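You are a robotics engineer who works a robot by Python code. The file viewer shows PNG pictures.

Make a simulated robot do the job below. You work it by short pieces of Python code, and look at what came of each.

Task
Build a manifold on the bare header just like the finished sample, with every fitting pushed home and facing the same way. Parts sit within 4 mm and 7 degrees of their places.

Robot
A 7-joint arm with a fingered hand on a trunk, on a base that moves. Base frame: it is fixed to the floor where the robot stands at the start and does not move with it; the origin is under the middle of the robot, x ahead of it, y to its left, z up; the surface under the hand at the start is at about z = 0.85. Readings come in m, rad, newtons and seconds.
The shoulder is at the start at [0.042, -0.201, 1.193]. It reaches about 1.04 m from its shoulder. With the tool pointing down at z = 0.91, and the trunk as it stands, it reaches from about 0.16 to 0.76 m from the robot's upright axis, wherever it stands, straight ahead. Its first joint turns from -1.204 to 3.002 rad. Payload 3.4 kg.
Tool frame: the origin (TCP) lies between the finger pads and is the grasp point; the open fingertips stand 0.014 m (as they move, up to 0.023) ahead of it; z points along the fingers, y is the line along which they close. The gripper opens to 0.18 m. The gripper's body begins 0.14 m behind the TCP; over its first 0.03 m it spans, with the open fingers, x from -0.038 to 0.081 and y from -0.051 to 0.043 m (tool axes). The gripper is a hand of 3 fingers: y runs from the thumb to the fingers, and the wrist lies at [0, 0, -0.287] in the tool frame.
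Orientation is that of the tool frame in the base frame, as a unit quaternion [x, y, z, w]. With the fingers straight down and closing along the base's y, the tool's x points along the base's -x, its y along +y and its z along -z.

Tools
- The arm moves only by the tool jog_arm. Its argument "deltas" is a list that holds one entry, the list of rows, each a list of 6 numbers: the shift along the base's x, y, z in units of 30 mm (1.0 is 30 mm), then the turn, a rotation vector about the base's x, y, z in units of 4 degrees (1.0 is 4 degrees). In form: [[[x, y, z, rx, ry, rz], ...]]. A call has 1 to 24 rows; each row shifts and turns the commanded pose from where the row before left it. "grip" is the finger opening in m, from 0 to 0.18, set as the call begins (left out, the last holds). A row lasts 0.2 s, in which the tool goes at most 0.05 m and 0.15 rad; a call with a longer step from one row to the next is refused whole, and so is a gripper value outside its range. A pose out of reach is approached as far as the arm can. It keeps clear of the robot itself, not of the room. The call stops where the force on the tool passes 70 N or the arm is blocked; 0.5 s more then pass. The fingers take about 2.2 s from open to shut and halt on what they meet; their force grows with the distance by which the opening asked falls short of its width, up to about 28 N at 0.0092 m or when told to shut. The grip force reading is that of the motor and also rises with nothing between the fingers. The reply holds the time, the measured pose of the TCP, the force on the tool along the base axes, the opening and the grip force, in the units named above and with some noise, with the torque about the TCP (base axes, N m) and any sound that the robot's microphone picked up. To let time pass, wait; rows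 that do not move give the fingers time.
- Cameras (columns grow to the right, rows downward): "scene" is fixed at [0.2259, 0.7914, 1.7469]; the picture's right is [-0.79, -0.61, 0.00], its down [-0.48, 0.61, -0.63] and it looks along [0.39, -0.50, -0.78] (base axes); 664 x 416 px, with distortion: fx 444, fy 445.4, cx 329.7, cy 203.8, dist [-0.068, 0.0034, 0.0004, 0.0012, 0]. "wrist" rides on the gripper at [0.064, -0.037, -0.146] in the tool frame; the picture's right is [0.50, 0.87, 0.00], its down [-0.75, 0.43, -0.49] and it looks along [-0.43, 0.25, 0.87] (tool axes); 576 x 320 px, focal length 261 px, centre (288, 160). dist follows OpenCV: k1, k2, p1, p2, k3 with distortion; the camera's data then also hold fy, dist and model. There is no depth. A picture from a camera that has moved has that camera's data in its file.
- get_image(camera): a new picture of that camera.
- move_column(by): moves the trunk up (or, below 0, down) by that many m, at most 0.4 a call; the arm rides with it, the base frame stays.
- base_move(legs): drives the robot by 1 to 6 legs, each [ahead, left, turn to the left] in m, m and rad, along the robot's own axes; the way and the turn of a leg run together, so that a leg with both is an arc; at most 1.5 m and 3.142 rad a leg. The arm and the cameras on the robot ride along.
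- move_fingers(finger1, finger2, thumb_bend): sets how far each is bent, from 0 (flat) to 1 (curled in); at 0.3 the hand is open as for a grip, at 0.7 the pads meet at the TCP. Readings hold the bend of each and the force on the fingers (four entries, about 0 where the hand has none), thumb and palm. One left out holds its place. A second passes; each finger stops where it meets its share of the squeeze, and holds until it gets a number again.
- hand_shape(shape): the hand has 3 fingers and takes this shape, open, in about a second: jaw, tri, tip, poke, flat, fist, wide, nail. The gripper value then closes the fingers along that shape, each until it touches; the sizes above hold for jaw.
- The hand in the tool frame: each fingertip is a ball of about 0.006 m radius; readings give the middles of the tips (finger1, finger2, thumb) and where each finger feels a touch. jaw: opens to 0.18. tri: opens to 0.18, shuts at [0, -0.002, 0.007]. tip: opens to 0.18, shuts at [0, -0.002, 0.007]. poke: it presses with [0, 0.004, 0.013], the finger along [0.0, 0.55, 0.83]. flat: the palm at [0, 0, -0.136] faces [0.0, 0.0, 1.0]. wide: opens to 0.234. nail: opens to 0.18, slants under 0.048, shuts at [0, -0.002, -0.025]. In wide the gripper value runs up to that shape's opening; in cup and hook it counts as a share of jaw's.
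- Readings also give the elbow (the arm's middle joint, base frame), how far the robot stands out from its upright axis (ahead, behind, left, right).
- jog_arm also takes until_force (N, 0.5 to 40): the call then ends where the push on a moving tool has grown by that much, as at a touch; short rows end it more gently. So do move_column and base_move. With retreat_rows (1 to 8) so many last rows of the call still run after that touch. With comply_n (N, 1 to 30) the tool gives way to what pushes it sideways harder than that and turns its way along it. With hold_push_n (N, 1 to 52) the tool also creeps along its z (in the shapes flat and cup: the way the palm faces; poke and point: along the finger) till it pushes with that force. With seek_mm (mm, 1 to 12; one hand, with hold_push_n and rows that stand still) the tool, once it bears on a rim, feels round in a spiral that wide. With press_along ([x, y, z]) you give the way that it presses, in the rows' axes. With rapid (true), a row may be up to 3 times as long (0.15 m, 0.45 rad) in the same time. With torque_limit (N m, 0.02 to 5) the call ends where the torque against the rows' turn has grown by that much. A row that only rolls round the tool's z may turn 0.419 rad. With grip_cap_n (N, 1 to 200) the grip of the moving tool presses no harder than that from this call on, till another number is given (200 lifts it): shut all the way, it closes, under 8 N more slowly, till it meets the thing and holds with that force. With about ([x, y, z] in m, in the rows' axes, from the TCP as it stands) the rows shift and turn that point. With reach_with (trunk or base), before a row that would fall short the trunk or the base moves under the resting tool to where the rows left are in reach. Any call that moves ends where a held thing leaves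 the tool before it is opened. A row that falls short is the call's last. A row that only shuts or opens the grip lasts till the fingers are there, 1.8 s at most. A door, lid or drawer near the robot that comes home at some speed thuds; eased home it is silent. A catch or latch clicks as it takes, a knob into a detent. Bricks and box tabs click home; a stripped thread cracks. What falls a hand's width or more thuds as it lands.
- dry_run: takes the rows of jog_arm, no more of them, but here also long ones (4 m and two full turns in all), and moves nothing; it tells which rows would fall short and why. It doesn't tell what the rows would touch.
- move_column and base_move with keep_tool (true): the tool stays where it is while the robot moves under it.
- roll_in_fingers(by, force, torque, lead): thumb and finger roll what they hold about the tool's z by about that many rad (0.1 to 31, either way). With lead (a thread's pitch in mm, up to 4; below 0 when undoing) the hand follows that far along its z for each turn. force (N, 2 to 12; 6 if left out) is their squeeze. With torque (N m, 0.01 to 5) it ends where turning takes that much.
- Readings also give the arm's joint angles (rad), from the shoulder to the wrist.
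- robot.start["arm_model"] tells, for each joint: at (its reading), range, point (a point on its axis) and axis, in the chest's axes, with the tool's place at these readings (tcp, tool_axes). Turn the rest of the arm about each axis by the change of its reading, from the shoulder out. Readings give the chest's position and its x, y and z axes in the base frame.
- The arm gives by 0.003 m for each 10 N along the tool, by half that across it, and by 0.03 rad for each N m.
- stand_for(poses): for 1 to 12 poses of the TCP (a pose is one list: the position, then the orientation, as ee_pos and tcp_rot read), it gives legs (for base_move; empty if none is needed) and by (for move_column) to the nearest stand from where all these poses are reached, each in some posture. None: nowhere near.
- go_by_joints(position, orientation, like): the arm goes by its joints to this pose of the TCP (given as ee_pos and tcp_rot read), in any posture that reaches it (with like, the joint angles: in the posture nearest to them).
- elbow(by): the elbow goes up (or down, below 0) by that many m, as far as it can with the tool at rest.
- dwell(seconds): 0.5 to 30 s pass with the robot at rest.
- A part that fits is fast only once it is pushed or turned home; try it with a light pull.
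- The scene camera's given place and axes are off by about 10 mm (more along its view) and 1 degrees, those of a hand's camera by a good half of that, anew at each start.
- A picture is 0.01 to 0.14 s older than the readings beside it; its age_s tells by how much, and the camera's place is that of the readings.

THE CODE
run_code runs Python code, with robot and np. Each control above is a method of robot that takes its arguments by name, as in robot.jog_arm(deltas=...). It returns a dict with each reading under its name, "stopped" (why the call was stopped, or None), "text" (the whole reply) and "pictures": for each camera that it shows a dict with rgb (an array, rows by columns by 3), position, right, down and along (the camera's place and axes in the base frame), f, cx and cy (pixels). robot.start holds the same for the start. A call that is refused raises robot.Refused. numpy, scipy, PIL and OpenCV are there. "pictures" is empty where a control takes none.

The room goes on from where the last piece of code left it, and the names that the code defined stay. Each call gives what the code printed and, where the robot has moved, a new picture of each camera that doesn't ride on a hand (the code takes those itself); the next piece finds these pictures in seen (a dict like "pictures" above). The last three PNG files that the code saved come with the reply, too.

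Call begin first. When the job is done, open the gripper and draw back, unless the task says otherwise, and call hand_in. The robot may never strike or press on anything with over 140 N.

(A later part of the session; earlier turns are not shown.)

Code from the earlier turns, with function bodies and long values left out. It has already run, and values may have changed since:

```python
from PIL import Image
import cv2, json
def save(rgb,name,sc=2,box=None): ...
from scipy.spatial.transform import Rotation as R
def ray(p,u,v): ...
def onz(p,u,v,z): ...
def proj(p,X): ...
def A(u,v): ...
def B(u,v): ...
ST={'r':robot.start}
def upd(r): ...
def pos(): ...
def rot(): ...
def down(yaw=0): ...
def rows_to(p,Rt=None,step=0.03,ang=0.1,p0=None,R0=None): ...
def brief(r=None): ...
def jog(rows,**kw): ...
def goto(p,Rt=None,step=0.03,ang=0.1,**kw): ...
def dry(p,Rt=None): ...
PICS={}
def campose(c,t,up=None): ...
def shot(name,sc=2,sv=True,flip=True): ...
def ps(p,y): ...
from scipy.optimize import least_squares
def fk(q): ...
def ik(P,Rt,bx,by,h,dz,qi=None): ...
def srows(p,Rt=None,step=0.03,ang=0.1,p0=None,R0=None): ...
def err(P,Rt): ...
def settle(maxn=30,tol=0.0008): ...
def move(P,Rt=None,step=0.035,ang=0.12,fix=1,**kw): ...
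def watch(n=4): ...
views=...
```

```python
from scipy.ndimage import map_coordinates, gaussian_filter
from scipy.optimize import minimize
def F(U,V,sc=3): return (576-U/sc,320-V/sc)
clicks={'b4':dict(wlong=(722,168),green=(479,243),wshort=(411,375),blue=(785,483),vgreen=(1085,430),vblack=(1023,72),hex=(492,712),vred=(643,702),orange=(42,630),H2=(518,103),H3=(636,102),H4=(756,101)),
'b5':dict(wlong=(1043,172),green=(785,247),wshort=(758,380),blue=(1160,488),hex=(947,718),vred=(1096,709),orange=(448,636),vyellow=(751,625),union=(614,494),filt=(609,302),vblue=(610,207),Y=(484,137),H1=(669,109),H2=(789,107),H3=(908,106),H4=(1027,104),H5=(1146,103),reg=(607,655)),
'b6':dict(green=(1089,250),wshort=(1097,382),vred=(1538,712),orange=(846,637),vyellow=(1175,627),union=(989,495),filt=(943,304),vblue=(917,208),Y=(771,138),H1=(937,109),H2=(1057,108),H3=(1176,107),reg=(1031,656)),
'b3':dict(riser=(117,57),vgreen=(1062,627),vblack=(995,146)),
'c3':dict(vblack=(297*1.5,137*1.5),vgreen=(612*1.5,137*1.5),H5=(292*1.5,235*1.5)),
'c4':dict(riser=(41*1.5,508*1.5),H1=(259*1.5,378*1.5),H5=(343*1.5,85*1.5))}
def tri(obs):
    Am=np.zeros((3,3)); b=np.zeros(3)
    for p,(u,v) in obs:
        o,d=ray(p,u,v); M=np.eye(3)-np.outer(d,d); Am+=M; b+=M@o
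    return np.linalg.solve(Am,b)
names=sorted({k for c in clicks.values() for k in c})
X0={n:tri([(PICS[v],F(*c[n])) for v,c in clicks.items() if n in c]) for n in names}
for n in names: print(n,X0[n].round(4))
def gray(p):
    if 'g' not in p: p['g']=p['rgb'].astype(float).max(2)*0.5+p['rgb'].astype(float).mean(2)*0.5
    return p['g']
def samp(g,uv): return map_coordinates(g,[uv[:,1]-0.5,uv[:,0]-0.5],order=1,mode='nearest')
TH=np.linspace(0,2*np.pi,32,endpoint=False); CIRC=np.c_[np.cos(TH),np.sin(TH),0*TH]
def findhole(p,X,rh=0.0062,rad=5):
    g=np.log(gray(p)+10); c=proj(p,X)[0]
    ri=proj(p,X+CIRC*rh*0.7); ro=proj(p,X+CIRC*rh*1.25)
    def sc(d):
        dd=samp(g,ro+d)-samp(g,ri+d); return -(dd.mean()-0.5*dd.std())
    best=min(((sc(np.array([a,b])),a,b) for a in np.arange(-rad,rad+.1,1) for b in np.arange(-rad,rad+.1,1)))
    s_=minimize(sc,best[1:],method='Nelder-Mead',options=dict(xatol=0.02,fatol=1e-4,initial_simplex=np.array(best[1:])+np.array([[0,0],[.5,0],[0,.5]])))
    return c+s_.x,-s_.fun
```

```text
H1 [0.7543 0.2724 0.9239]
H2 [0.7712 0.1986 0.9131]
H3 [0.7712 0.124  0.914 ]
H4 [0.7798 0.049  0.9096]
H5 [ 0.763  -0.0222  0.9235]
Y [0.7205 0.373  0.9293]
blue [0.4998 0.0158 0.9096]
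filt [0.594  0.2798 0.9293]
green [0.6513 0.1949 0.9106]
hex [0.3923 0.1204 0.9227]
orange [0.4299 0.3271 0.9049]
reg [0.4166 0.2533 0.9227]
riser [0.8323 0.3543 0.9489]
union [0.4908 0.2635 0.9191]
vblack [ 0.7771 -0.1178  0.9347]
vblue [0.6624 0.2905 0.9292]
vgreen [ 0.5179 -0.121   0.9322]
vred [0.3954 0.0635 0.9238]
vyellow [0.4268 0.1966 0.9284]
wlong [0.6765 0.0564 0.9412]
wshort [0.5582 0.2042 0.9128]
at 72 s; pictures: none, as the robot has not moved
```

```python
c2={'c2':dict(wlong=(750,397),green=(679,242),wshort=(564,233),blue=(464,476),hex=(319,318),vred=(305,395),orange=(427,132),vyellow=(391,231),union=(485,176),filt=(610,153),vblue=(692,145),Y=(743,81),H1=(808,171),H2=(832,241),H3=(857,324),H5=(934,553),reg=(388,177)),
'c3':dict(wlong=(392,303),green=(408,544),wshort=(565,554),blue=(648,280),hex=(830,406),vred=(804,327),vyellow=(797,540),vblack=(297,137),vgreen=(612,137),H5=(291,234),H4=(265,319),H2=(195,546)),
'c4':dict(wlong=(430,116),green=(447,279),wshort=(567,290),blue=(634,117),hex=(778,191),vred=(761,143),vyellow=(746,270),union=(665,359),filt=(506,376),vblue=(396,392),orange=(767,461),riser=(41,508),reg=(777,339),H1=(258,377),H2=(285,282),H3=(307,205),H4=(326,140),H5=(343,85))}
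OBS=[(v,n,np.array(F(*uv))) for v in ('b3','b4','b5','b6') for n,uv in clicks[v].items() if v!='b3']+[(v,n,np.array(F(*uv,2))) for v in c2 for n,uv in c2[v].items()]+[('b3','riser',np.array(F(117,57)))]
CAL=np.zeros(9)
def cal(p,c=None):
    c=CAL if c is None else c
    M=np.c_[p['right'],p['down'],p['along']]
    U_,_,V_=np.linalg.svd(M); M=U_@V_
    M2=M@R.from_rotvec(c[:3]).as_matrix()
    q=dict(p); q.update(position=np.array(p['position'])+M@c[3:6],right=M2[:,0],down=M2[:,1],along=M2[:,2],f=p['f']*(1+c[6]),cx=p['cx']+c[7],cy=p['cy']+c[8]); return q
def BA(OBS,X0,free=7,verbose=True):
    ns=sorted({o[1] for o in OBS}); ix={n:i for i,n in enumerate(ns)}; vs=sorted({o[0] for o in OBS})
    def res(x):
        c=np.r_[x[:free],np.zeros(9-free)]; X=x[free:].reshape(-1,3); cams={v:cal(PICS[v],c) for v in vs}
        return np.concatenate([proj(cams[v],X[ix[n]])[0]-uv for v,n,uv in OBS]+[x[3:6]/0.02*0.3])
    s_=least_squares(res,np.r_[CAL[:free],np.ravel([X0[n] for n in ns])],loss='soft_l1',f_scale=0.5,x_scale='jac')
    e=s_.fun[:-3].reshape(-1,2)
    if verbose:
        print('cal',np.degrees(s_.x[:3]).round(2),(s_.x[3:6]*1000).round(1),s_.x[6:free],'rms',np.sqrt((e**2).mean()))
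        for v in vs:
            m=[o[0]==v for o in OBS]; print(v,sum(m),e[m].mean(0).round(2),e[m].std(0).round(2))
    return np.r_[s_.x[:free],np.zeros(9-free)],{n:s_.x[free:].reshape(-1,3)[ix[n]] for n in ns},e
CAL,X1,e=BA(OBS,X0,6)
for n in names: print(n,X1[n].round(4))
_=BA(OBS,X0,7)
```

```text
cal [ 0.34 -0.05 -0.13] [ -3.3  42.6 -83. ] [] rms 0.5066165410326452
b3 1 [ 0.12 -1.27] [0. 0.]
b4 12 [0.2  0.13] [0.59 0.27]
b5 18 [-0.43 -0.27] [0.31 0.2 ]
b6 13 [ 0.26 -0.09] [0.53 0.31]
c2 17 [0.1  0.38] [0.56 0.44]
c3 12 [-0.05 -0.29] [0.3 0.7]
c4 18 [0.25 0.22] [0.32 0.41]
H1 [0.7597 0.2708 1.0049]
H2 [0.7631 0.195  1.0045]
H3 [0.7636 0.1208 1.0051]
H4 [0.7663 0.0465 1.005 ]
H5 [ 0.7679 -0.0287  1.0047]
Y [0.7161 0.3702 1.0182]
blue [0.4932 0.0128 1.0032]
filt [0.591  0.2761 1.0176]
green [0.6427 0.1924 1.0041]
hex [0.3863 0.1164 1.0165]
orange [0.4245 0.3248 0.9954]
reg [0.4106 0.2491 1.0157]
riser [0.8345 0.3592 1.0335]
union [0.4863 0.2597 1.0084]
vblack [ 0.7816 -0.1225  1.0172]
vblue [0.6604 0.2869 1.0169]
vgreen [ 0.515  -0.1255  1.0165]
vred [0.39   0.0598 1.0166]
vyellow [0.4228 0.1927 1.0163]
wlong [0.6663 0.0528 1.036 ]
wshort [0.5526 0.2007 1.0042]
cal [ 0.54 -0.06 -0.13] [ -3.2  47.3 -85.1] [-0.01178731] rms 0.5003584848379425
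b3 1 [ 0.11 -1.22] [0. 0.]
b4 12 [0.14 0.13] [0.51 0.24]
b5 18 [-0.44 -0.26] [0.34 0.18]
b6 13 [ 0.25 -0.09] [0.5  0.29]
c2 17 [0.09 0.39] [0.56 0.46]
c3 12 [-0.05 -0.36] [0.27 0.69]
c4 18 [0.26 0.25] [0.32 0.42]
at 72 s; pictures: none, as the robot has not moved
```

```python
move([0.52,0.2,1.1],down(-30),fix=0)
views=[('d1',[0.36,0.14,1.10],[0.62,0.14,0.9]),('d2',[0.60,0.14,1.22],[0.62,0.14,0.9])]
P,Rt=campose([0.36,0.14,1.12],[0.62,0.14,0.92]); 
vv=[('d1',P,Rt),('d2',[0.56,0.16,1.10],R.from_euler('y',15,degrees=True)*down(-30)),('d3',[0.55,0.12,1.08],R.from_euler('x',25,degrees=True)*down(-30)),('d4',[0.55,0.2,1.08],R.from_euler('x',-25,degrees=True)*down(-30))]
for n,P,Rt in vv:
    d=dry(P,Rt); print(n,d)
    if d.startswith('every'):
        move(P,Rt); upd(robot.dwell(seconds=0.5)); brief(); shot(n,2)
```

```text
d1 would fall short: row 2 (row 2: joint 4 at its end (1 is at the shoulder); short by 0.033 m and 0.122 rad; another posture of the arm reaches the last pose; with reach_with the robot looks for a place from which the rows are in reach)
fingertips at the last pose, as now bent (base frame): [[0.442, 0.221, 0.99], [0.575, 0.139, 1.046], [0.443, 0.055, 0.99]]
d2 every row is in reach
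fingertips at the last pose, as now bent (base frame): [[0.511, 0.242, 1.106], [0.65, 0.16, 1.068], [0.512, 0.076, 1.106]]
t 79.1 pos [0.5602, 0.1579, 1.1017] yaw -30.7 z [-0.261 -0.    -0.965] F [-0.1, -0.3, 0.1] T [0.0, 0.03, -0.03] op 0.1799 gf 0.0 stop None
d3 every row is in reach
fingertips at the last pose, as now bent (base frame): [[0.502, 0.198, 1.108], [0.646, 0.122, 1.074], [0.502, 0.047, 1.038]]
t 81.5 pos [0.5503, 0.1188, 1.0799] yaw -27.8 z [ 0.003  0.424 -0.906] F [0.0, -0.6, 0.6] T [0.01, 0.0, 0.04] op 0.1799 gf 0.1 stop None
d4 every row is in reach
fingertips at the last pose, as now bent (base frame): [[0.502, 0.273, 1.038], [0.646, 0.198, 1.073], [0.502, 0.122, 1.109]]
t 85.6 pos [0.5497, 0.2004, 1.0806] yaw -27.4 z [-0.    -0.426 -0.905] F [-0.6, 0.0, -0.1] T [0.02, 0.04, -0.03] op 0.1799 gf 0.0 stop None
at 86 s; pictures: scene, d2.png, d3.png, d4.png
```

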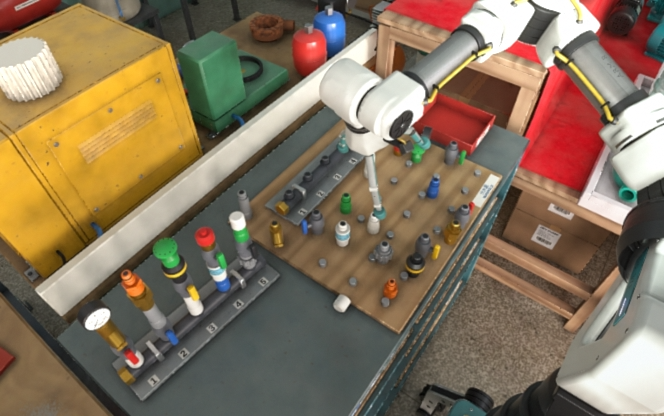

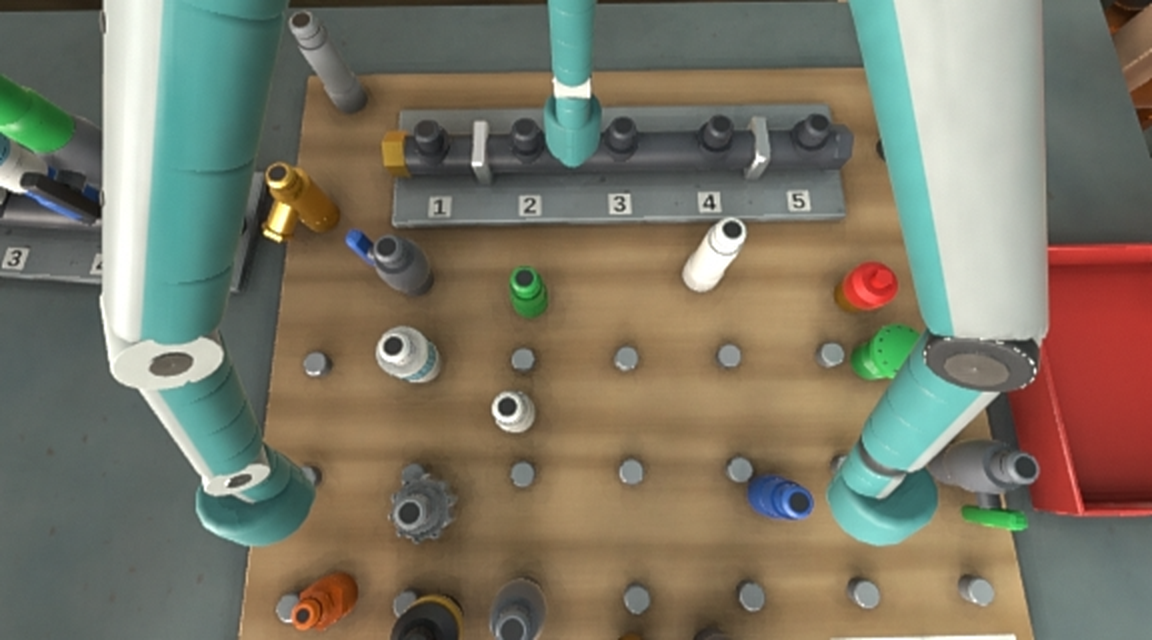

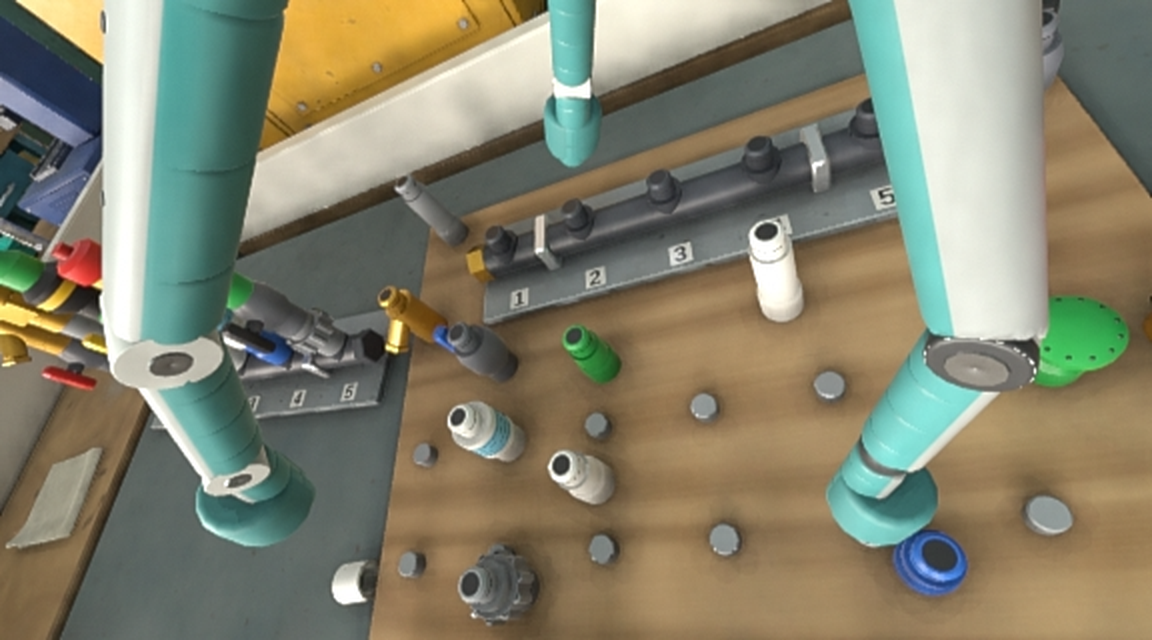

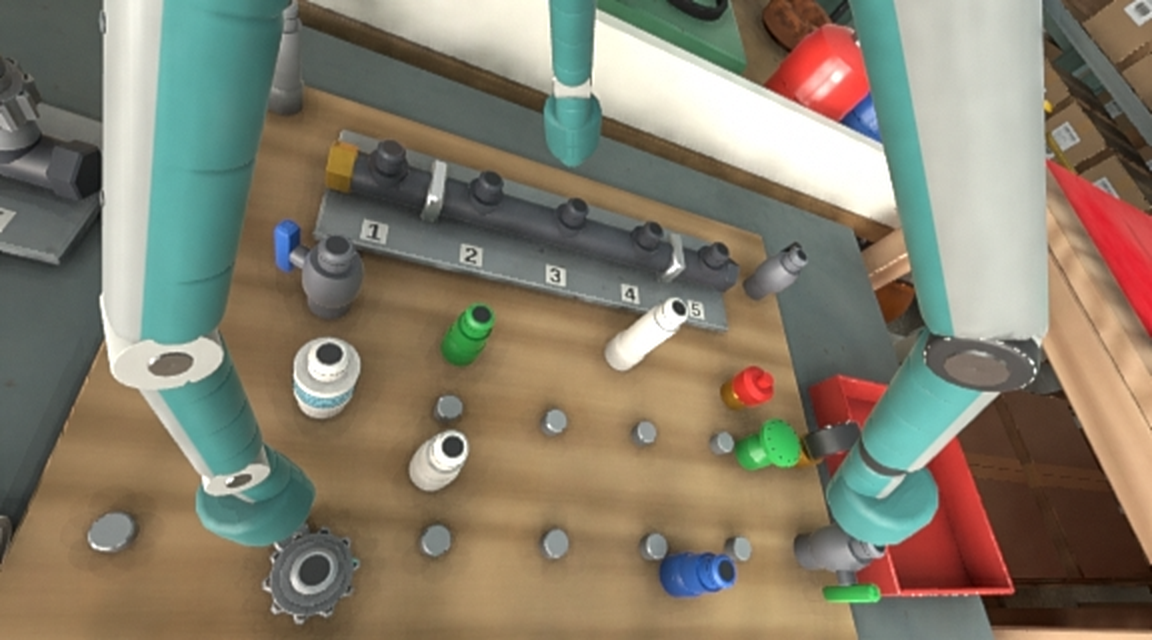

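```python
c3={'d2':dict(wlong=(733,229),green=(524,277),wshort=(507,407),blue=(800,503),vgreen=(1024,466),union=(409,512),filt=(394,344),vblue=(385,245),Y=(277,173),riser=(302,19)),
'd3':dict(wlong=(767,230),green=(574,335),wshort=(561,463),blue=(940,553),union=(469,584),filt=(458,416),vblue=(456,333),Y=(386,295)),
'd4':dict(wlong=(678,308),green=(481,314),wshort=(453,444),blue=(726,571),union=(316,570),filt=(329,352),vblue=(337,244))}
OBS+=[(v,n,np.array(F(*uv,2))) for v in c3 for n,uv in c3[v].items()]
CAL=np.zeros(9)
CAL,X1,e=BA(OBS,X0,6)
# auto refine
O2=[]
for v,n,uv in OBS:
    if n in('reg',) or n[0]=='H': continue
    p=cal(PICS[v]); 
    o,d=ray(p,*uv); Xs=o+d*((X1[n][2]-o[2])/d[2])
    uv2,q=findhole(p,Xs,rh=0.0045 if n=='orange' else 0.0062,rad=1)
    if q>0.25 and np.linalg.norm(uv2-uv)<1.5: O2.append((v,n,uv2))
print(len(O2),len(OBS))
CAL,X2,e=BA(O2,X1,6)
_=BA(O2,X1,7); _=BA(O2,X1,9)
for n in names: print(n,X1[n].round(4),X2.get(n,np.zeros(3)).round(4))
```

```text
cal [ 0.31 -0.22 -0.01] [-1.8 -0.4 -8.6] [] rms 0.5597862263394491
b3 1 [-0.16 -1.26] [0. 0.]
b4 12 [ 0.25 -0.  ] [0.56 0.2 ]
b5 18 [-0.81 -0.32] [0.41 0.24]
b6 13 [0.42 0.08] [0.67 0.45]
c2 17 [-0.07  0.25] [0.57 0.36]
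c3 12 [-0.11 -0.05] [0.26 0.75]
c4 18 [0.24 0.32] [0.36 0.46]
d2 10 [0.32 0.3 ] [0.37 0.43]
d3 8 [ 0.21 -0.29] [0.33 0.37]
d4 7 [ 0.15 -0.27] [0.29 0.59]
81 116
cal [ 0.29 -0.3  -0.04] [-0.9  0.2 -8.4] [] rms 0.40228731984171573
b4 8 [0.17 0.11] [0.15 0.19]
b5 12 [-0.98 -0.12] [0.22 0.08]
b6 9 [0.37 0.23] [0.36 0.19]
c2 10 [-0.05 -0.13] [0.22 0.09]
c3 6 [-0.16 -0.13] [0.1  0.12]
c4 12 [-0.05  0.04] [0.15 0.11]
d2 10 [0.19 0.43] [0.36 0.37]
d3 7 [ 0.28 -0.21] [0.16 0.18]
d4 7 [ 0.15 -0.23] [0.25 0.39]
cal [ 0.32 -0.3  -0.04] [-0.9  0.4 -7.6] [-0.00284262] rms 0.40266353306004166
b4 8 [0.16 0.11] [0.15 0.19]
b5 12 [-1.   -0.12] [0.23 0.08]
b6 9 [0.37 0.23] [0.33 0.19]
c2 10 [-0.05 -0.13] [0.21 0.09]
c3 6 [-0.16 -0.13] [0.11 0.11]
c4 12 [-0.05  0.05] [0.16 0.11]
d2 10 [0.18 0.42] [0.36 0.37]
d3 7 [ 0.29 -0.19] [0.15 0.17]
d4 7 [ 0.15 -0.24] [0.24 0.38]
cal [ 0.41 -0.25 -0.05] [-0.3  0.3 -6.6] [-0.00517404  0.66662852 -0.49824608] rms 0.3997388726905628
b4 8 [0.17 0.12] [0.16 0.18]
b5 12 [-0.99 -0.13] [0.21 0.08]
b6 9 [0.35 0.22] [0.26 0.17]
c2 10 [-0.03 -0.12] [0.19 0.1 ]
c3 6 [-0.16 -0.14] [0.16 0.13]
c4 12 [-0.03  0.04] [0.16 0.1 ]
d2 10 [0.16 0.44] [0.38 0.42]
d3 7 [ 0.26 -0.18] [0.14 0.16]
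d4 7 [ 0.15 -0.24] [0.27 0.37]
H1 [0.7603 0.2705 0.9186] [0. 0. 0.]
H2 [0.7637 0.1946 0.9181] [0. 0. 0.]
H3 [0.7639 0.1201 0.9189] [0. 0. 0.]
H4 [0.7664 0.0462 0.9187] [0. 0. 0.]
H5 [ 0.768  -0.0296  0.9179] [0. 0. 0.]
Y [0.717  0.3692 0.931 ] [0.7166 0.369  0.9311]
blue [0.4926 0.0125 0.9178] [0.4928 0.0133 0.9186]
filt [0.5921 0.276  0.9303] [0.5916 0.276  0.9305]
green [0.6433 0.192  0.9175] [0.6432 0.1921 0.9181]
hex [0.386  0.1169 0.9302] [0.3856 0.1171 0.9302]
orange [0.4248 0.3255 0.9084] [0.4251 0.3248 0.9095]
reg [0.4105 0.2498 0.9292] [0. 0. 0.]
riser [0.8351 0.359  0.9471] [0.8342 0.3585 0.9475]
union [0.4865 0.2595 0.9215] [0.4866 0.2601 0.9216]
vblack [ 0.7816 -0.1236  0.9307] [ 0.7837 -0.1243  0.9306]
vblue [0.6614 0.2868 0.9302] [0.6614 0.2867 0.9306]
vgreen [ 0.5149 -0.1259  0.9295] [ 0.515  -0.1257  0.9309]
vred [0.3896 0.0602 0.93  ] [0.3896 0.0608 0.931 ]
vyellow [0.4226 0.1932 0.9296] [0.4227 0.1926 0.931 ]
wlong [0.6663 0.0521 0.9498] [0.6662 0.0527 0.9501]
wshort [0.553  0.2006 0.9179] [0.553  0.2011 0.9177]
at 86 s; pictures: none, as the robot has not moved
```

```python
from PIL import ImageDraw
def T(*a):  # (view,U,V,scale)
    return tri([(cal(PICS[v]),F(U,V,sc)) for v,U,V,sc in a])
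labs={1:T(('s1',599,674,3),('s2',742,829,3),('b1',78,344,3)),2:T(('s1',734,682,3),('s2',901,837,3),('s3',536,835,3)),3:T(('s1',869,689,3),('s2',1063,845,3),('s3',694,842,3)),4:T(('s1',1008,697,3),('s2',1232,853,3),('s3',856,850,3),('b6',500,283,3)),5:T(('s1',1149,706,3),('s2',1407,861,3),('s3',1021,858,3),('b6',616,289,3))}
for k in labs: print(k,labs[k].round(4))
so=T(('s1',707,150,3),('s2',913,240,3),('s3',507,238,3)); sr=T(('s1',1054,240,3),('s2',1269,325,3),('s3',863,324,3)); sw=T(('s1',1215,313,3),('s3',1039,394,3)); sg=T(('s2',1094,248,3),('s3',684,246,3))
print(so,sg,sr,sw)
hl={1:T(('b5',679,216,3),('c2',745,209,2),('c4',342,400,2),('d2',440,206,2)),3:T(('b6',1164,214,3),('c2',780,354,2),('c3',327,440,2),('d2',620,204,2)),5:T(('b5',1135,210,3),('c2',829,562,2),('c3',363,268,2),('d2',798,201,2))}
print(hl)
print('board corners',T(('b6',698,820,3),('c4',856,580,2)),T(('b5',527,100,3),('c4',97,600,2),('d2',309,74,2)),T(('b4',1180,787,3),('c3',745,165,2)))
def rect(p,xy,z0,z1,hw=0.04,ppm=5,grid=True,label=''):
    # vertical plane through the axis xy facing the camera
    d=np.r_[np.array(xy[:2])-p['position'][:2],0]; d/=np.linalg.norm(d); rt=np.array([d[1],-d[0],0])
    a=np.arange(-hw,hw,0.001/ppm)+0.0005/ppm; z=np.arange(z1,z0,-0.001/ppm)-0.0005/ppm
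    Aa,Z=np.meshgrid(a,z); X=np.r_[xy[:2],0]+Aa[...,None]*rt+Z[...,None]*np.array([0,0,1])
    uv=proj(p,X.reshape(-1,3)).reshape(*Z.shape,2).astype(np.float32)-0.5
    im=Image.fromarray(cv2.remap(p['rgb'],uv[...,0],uv[...,1],cv2.INTER_CUBIC)); dr=ImageDraw.Draw(im)
    if grid:
        for zz in np.arange(np.ceil(z0*100)/100,z1,0.01):
            y=(z1-zz)*1000*ppm; dr.line([(0,y),(14,y)],fill=(255,0,255)); dr.line([(im.width-14,y),(im.width,y)],fill=(255,0,255)); dr.text((15,y-5),'%d'%round(zz*1000),fill=(255,255,0))
            for aa in (-.02,-.01,0,.01,.02):
                x=(aa+hw)*1000*ppm; dr.line([(x-2,y),(x+2,y)],fill=(255,0,255)); dr.line([(x,y-2),(x,y+2)],fill=(255,0,255))
    dr.text((im.width/2,2),label,fill=(255,0,0))
    return im
def hcat(ims,name):
    W=Image.new('RGB',(sum(i.width for i in ims),max(i.height for i in ims))); x=0
    for i in ims: W.paste(i,(x,0)); x+=i.width
    if name: W.save(name)
    return W
dv=(sr-so)[:2]/2; SXY={k:so[:2]+dv*(k-2) for k in range(1,6)}; print(SXY,np.linalg.norm(dv))
hcat([rect(cal(PICS[v]),SXY[k],0.86,1.14,ppm=4.5,label=str(k)) for k,v in zip(range(1,6),['s2','s2','s2','s3','s3'])],'a.png')
```

```text
1 [0.6869 0.7725 0.861 ]
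2 [0.6839 0.6981 0.8594]
3 [0.6796 0.6238 0.859 ]
4 [0.675  0.5483 0.8581]
5 [0.6689 0.4736 0.8591]
[0.72609036 0.69538816 1.12547138] [0.72133649 0.62050667 1.12265563] [0.71485652 0.54599701 1.09160085] [0.70662601 0.47210555 1.06264565]
{1: array([0.72118203, 0.26912763, 0.87082276]), 3: array([0.72408618, 0.11887576, 0.87141069]), 5: array([ 0.72749108, -0.02993452,  0.87158369])}
board corners [0.35920589 0.39059065 0.85280689] [0.85752166 0.40081116 0.85881036] [ 0.37138168 -0.16844333  0.85723172]
{1: array([0.73170728, 0.77008374]), 2: array([0.72609036, 0.69538816]), 3: array([0.72047344, 0.62069259]), 4: array([0.71485652, 0.54599701]), 5: array([0.7092396 , 0.47130144])} 0.07490646574892497
at 86 s; pictures: a.png
```

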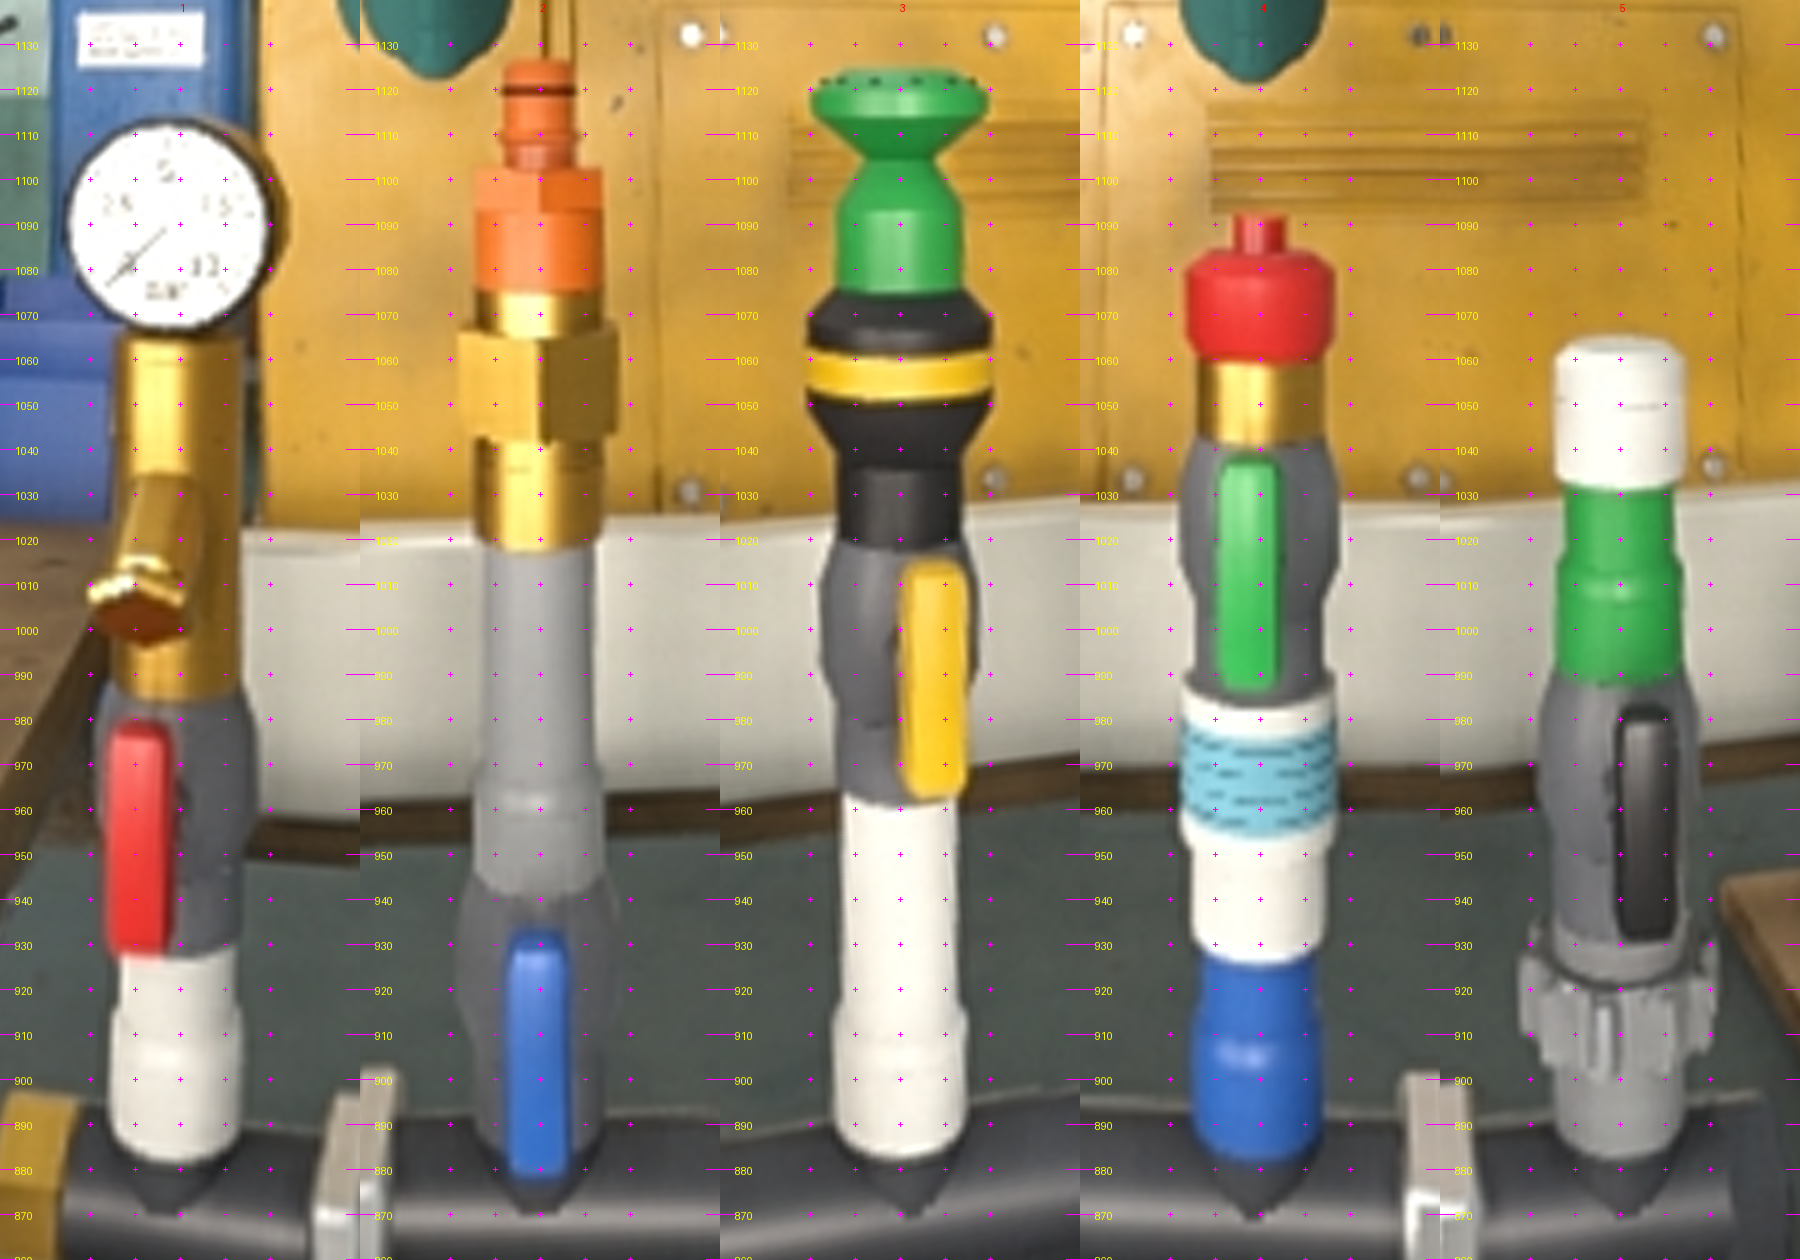

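```python
move([0.52,0.55,1.02],down(-30)) if False else None
move([0.50,0.30,1.08],down(-30))
Z6=[0]*6
def grip(g,n=1,**kw):
    return upd(robot.jog_arm(deltas=[[[0.]*6]*n],grip=g,**kw))
ims=[]
for sh in ('jaw','tri','tip'):
    upd(robot.hand_shape(shape=sh))
    for g in (0.07,0.05,0.03,0.02):
        r=grip(g,2); print(sh,g,r['opening'],r['fingertips'],r['bend'],r['gripper_force'])
        if g==0.03:
            p=shot('h_'+sh,sv=False); sc=robot.get_image(camera='scene')['pictures']['scene']; c=proj(sc,pos())[0]
            im=Image.fromarray(sc['rgb']).crop((int(c[0]-60),int(c[1]-100),int(c[0]+60),int(c[1]+30))).resize((590,640),Image.LANCZOS)
            hcat([Image.fromarray(p['rgb'][::-1,::-1].copy()).resize((1152,640),Image.LANCZOS),im],'h_'+sh+'.png')
```

```text
jaw 0.07 0.0693 [[0.0354, 0.0202, 0.0077], [-0.0351, 0.0202, 0.0074], [0.0002, -0.0425, 0.0066]] [0.54, 0.55, 0.54] 0.0
jaw 0.05 0.0499 [[0.0274, 0.0143, 0.0071], [-0.0271, 0.016, 0.0068], [0.0003, -0.0313, 0.0072]] [0.59, 0.59, 0.59] 0.1
jaw 0.03 0.0301 [[0.0182, 0.01, 0.0072], [-0.0175, 0.0095, 0.0074], [0.0, -0.0214, 0.0071]] [0.64, 0.64, 0.63] 0.0
jaw 0.02 0.0215 [[0.0128, 0.0073, 0.0074], [-0.0123, 0.0063, 0.0075], [-0.0002, -0.0165, 0.0079]] [0.66, 0.66, 0.65] 0.0
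tri 0.07 0.0696 [[0.0355, 0.0209, 0.0066], [-0.0347, 0.0196, 0.0069], [-0.0004, -0.0418, 0.0081]] [0.55, 0.55, 0.54] 0.1
tri 0.05 0.0498 [[0.027, 0.0151, 0.0069], [-0.0265, 0.0153, 0.0071], [0.0, -0.0304, 0.0065]] [0.59, 0.59, 0.59] 0.1
tri 0.03 0.0306 [[0.0178, 0.0115, 0.0065], [-0.0176, 0.0113, 0.007], [-0.0006, -0.0219, 0.0063]] [0.64, 0.64, 0.63] 0.2
tri 0.02 0.019 [[0.0145, 0.0082, 0.0072], [-0.0148, 0.0082, 0.0071], [-0.0001, -0.0161, 0.0069]] [0.66, 0.66, 0.66] 0.0
tip 0.07 0.0693 [[0.0363, 0.0212, 0.0072], [-0.0355, 0.0211, 0.0073], [0.0009, -0.0411, 0.0067]] [0.55, 0.55, 0.55] 0.1
tip 0.05 0.0492 [[0.0266, 0.0165, 0.0081], [-0.0269, 0.0162, 0.0074], [-0.0001, -0.031, 0.007]] [0.59, 0.59, 0.59] 0.1
tip 0.03 0.0302 [[0.0186, 0.0107, 0.0084], [-0.0187, 0.0104, 0.0069], [-0.0002, -0.0222, 0.0071]] [0.63, 0.63, 0.63] 0.0
tip 0.02 0.0205 [[0.0136, 0.0081, 0.0065], [-0.014, 0.0075, 0.0069], [0.0003, -0.016, 0.0066]] [0.66, 0.66, 0.65] 0.2
at 109 s; pictures: scene, h_jaw.png, h_tri.png, h_tip.png
```

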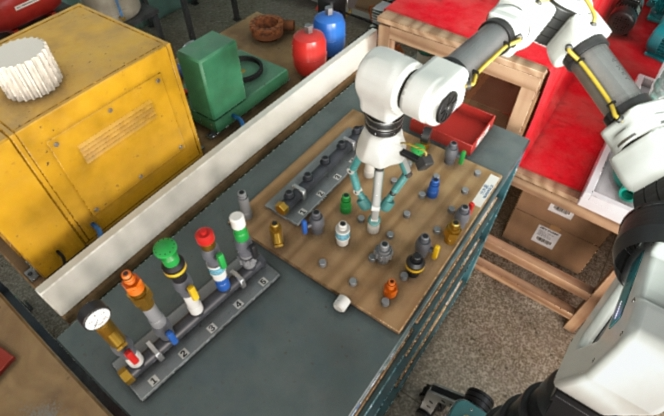

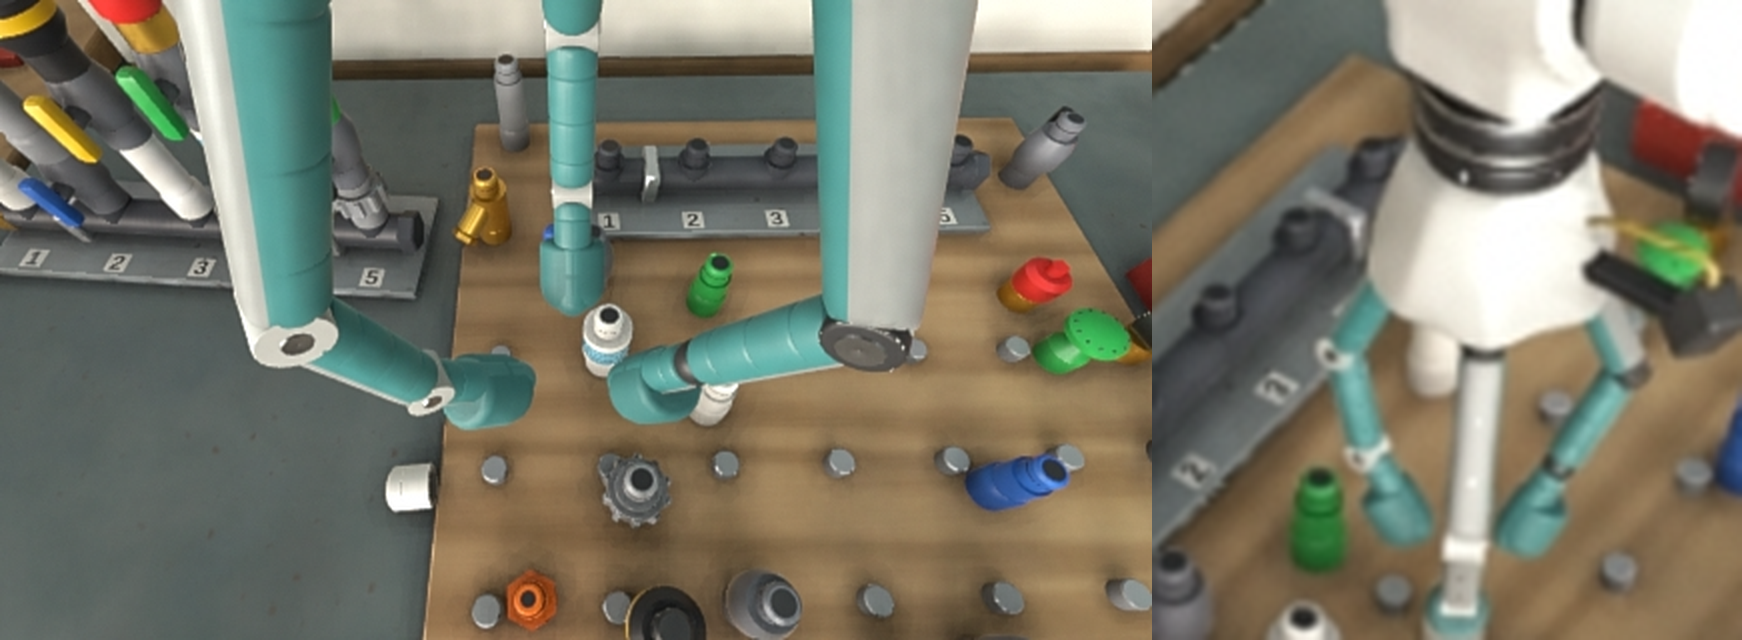

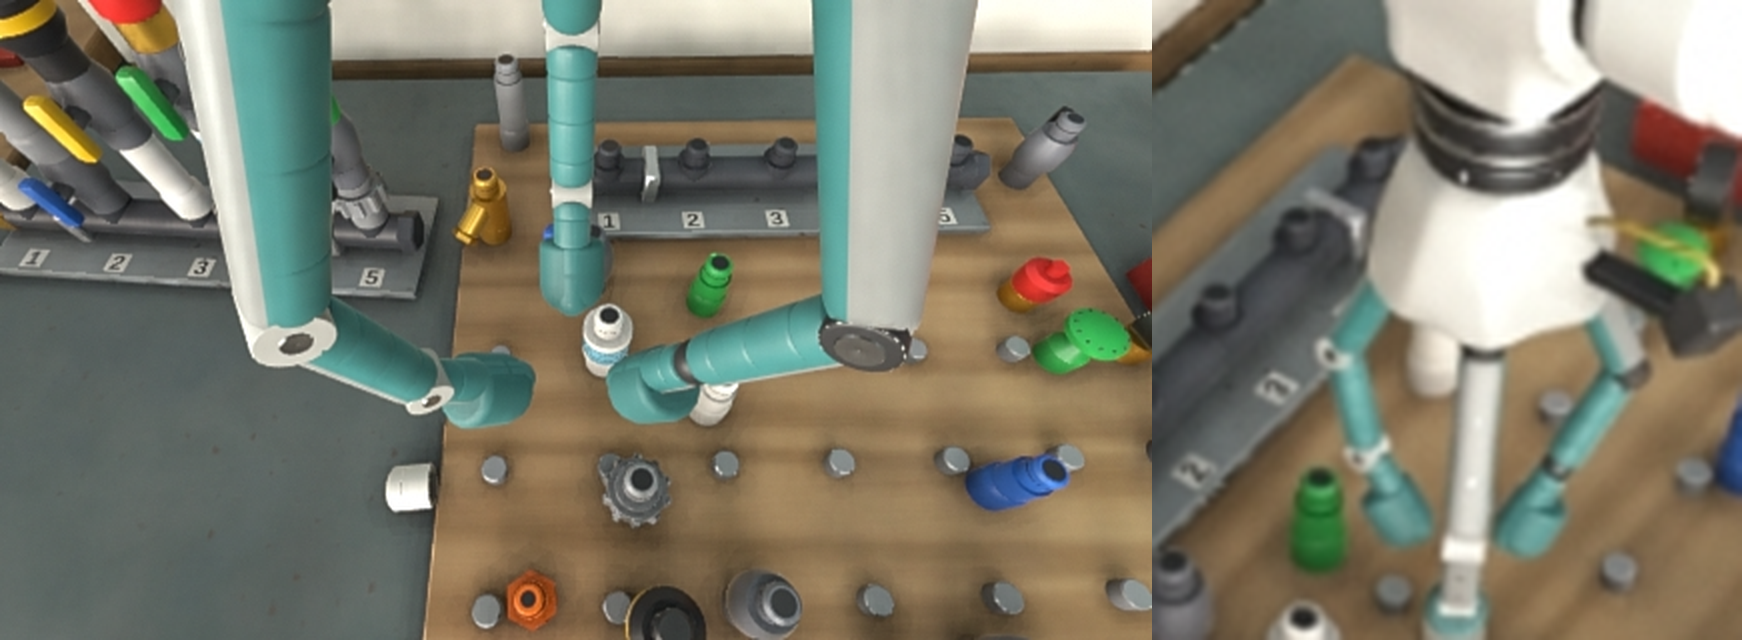

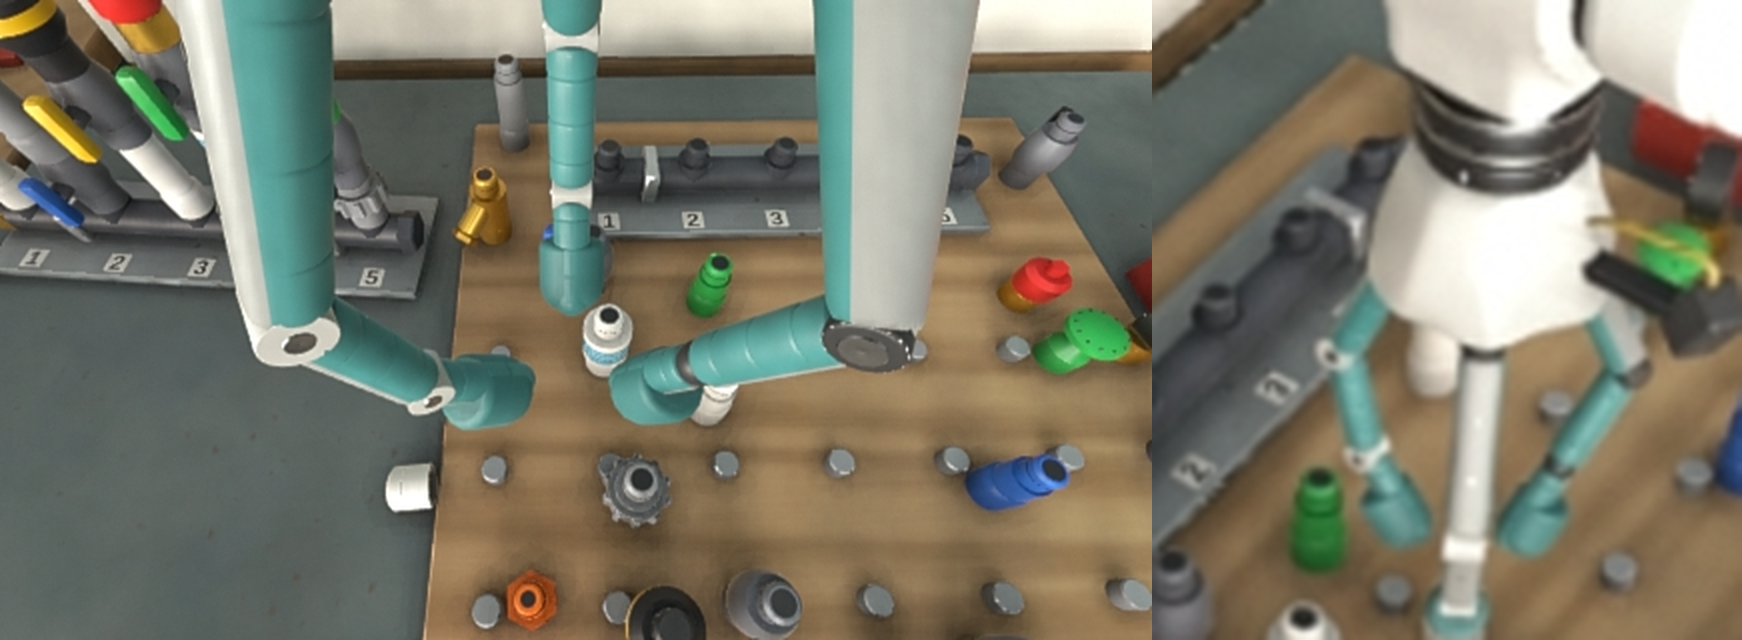

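```python
p=cal(PICS['h_jaw']); Rt=p['tcprot']; P=p['tcp']
def planeimg(p,o,e1,e2,a0,a1,b0,b1,ppm=8):
    a=np.arange(a0,a1,0.001/ppm); b=np.arange(b0,b1,0.001/ppm); Aa,Bb=np.meshgrid(a,b)
    X=o+Aa[...,None]*e1+Bb[...,None]*e2
    uv=proj(p,X.reshape(-1,3)).reshape(*Aa.shape,2).astype(np.float32)-0.5
    im=Image.fromarray(cv2.remap(p['rgb'],uv[...,0],uv[...,1],cv2.INTER_CUBIC)); dr=ImageDraw.Draw(im)
    for aa in np.arange(np.ceil(a0*100)/100,a1,0.01):
        for bb in np.arange(np.ceil(b0*100)/100,b1,0.01):
            x=(aa-a0)*1000*ppm; y=(bb-b0)*1000*ppm; dr.line([(x-2,y),(x+2,y)],fill=(255,0,255)); dr.line([(x,y-2),(x,y+2)],fill=(255,0,255))
        dr.text(((aa-a0)*1000*ppm,2),'%d'%round(aa*1000),fill=(255,255,0))
    for bb in np.arange(np.ceil(b0*100)/100,b1,0.01): dr.text((2,(bb-b0)*1000*ppm),'%d'%round(bb*1000),fill=(255,255,0))
    return im
ims=[]
for d,tang in (([0,-1,0],0),([0.866,0.5,0],0),([-0.866,0.5,0],1)):
    e1=Rt.apply(d); e2=Rt.apply([0,0,1])
    if tang: 
        im=planeimg(p,P+e1*0.021,np.cross(e1,e2),e2,-0.025,0.025,-0.07,0.03); c=(200,77*8)
    else: im=planeimg(p,P,e1,e2,0,0.08,-0.07,0.03); c=(21*8,77*8)
    ImageDraw.Draw(im).ellipse([c[0]-48,c[1]-48,c[0]+48,c[1]+48],outline=(255,0,0)); ims.append(im)
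hcat(ims,'a.png')
XP={n:X2.get(n,X1[n]).copy() for n in names}
lst=[('wshort','b5'),('green','b5'),('blue','c4'),('vblue','c2'),('wlong','b4'),('union','c2')]
hcat([rect(cal(PICS[v]),XP[n],0.84,0.96,hw=0.03,ppm=5,label=n) for n,v in lst],'b.png')
upd(robot.hand_shape(shape='jaw'));
```

```text
at 110 s; pictures: scene, a.png, b.png
```

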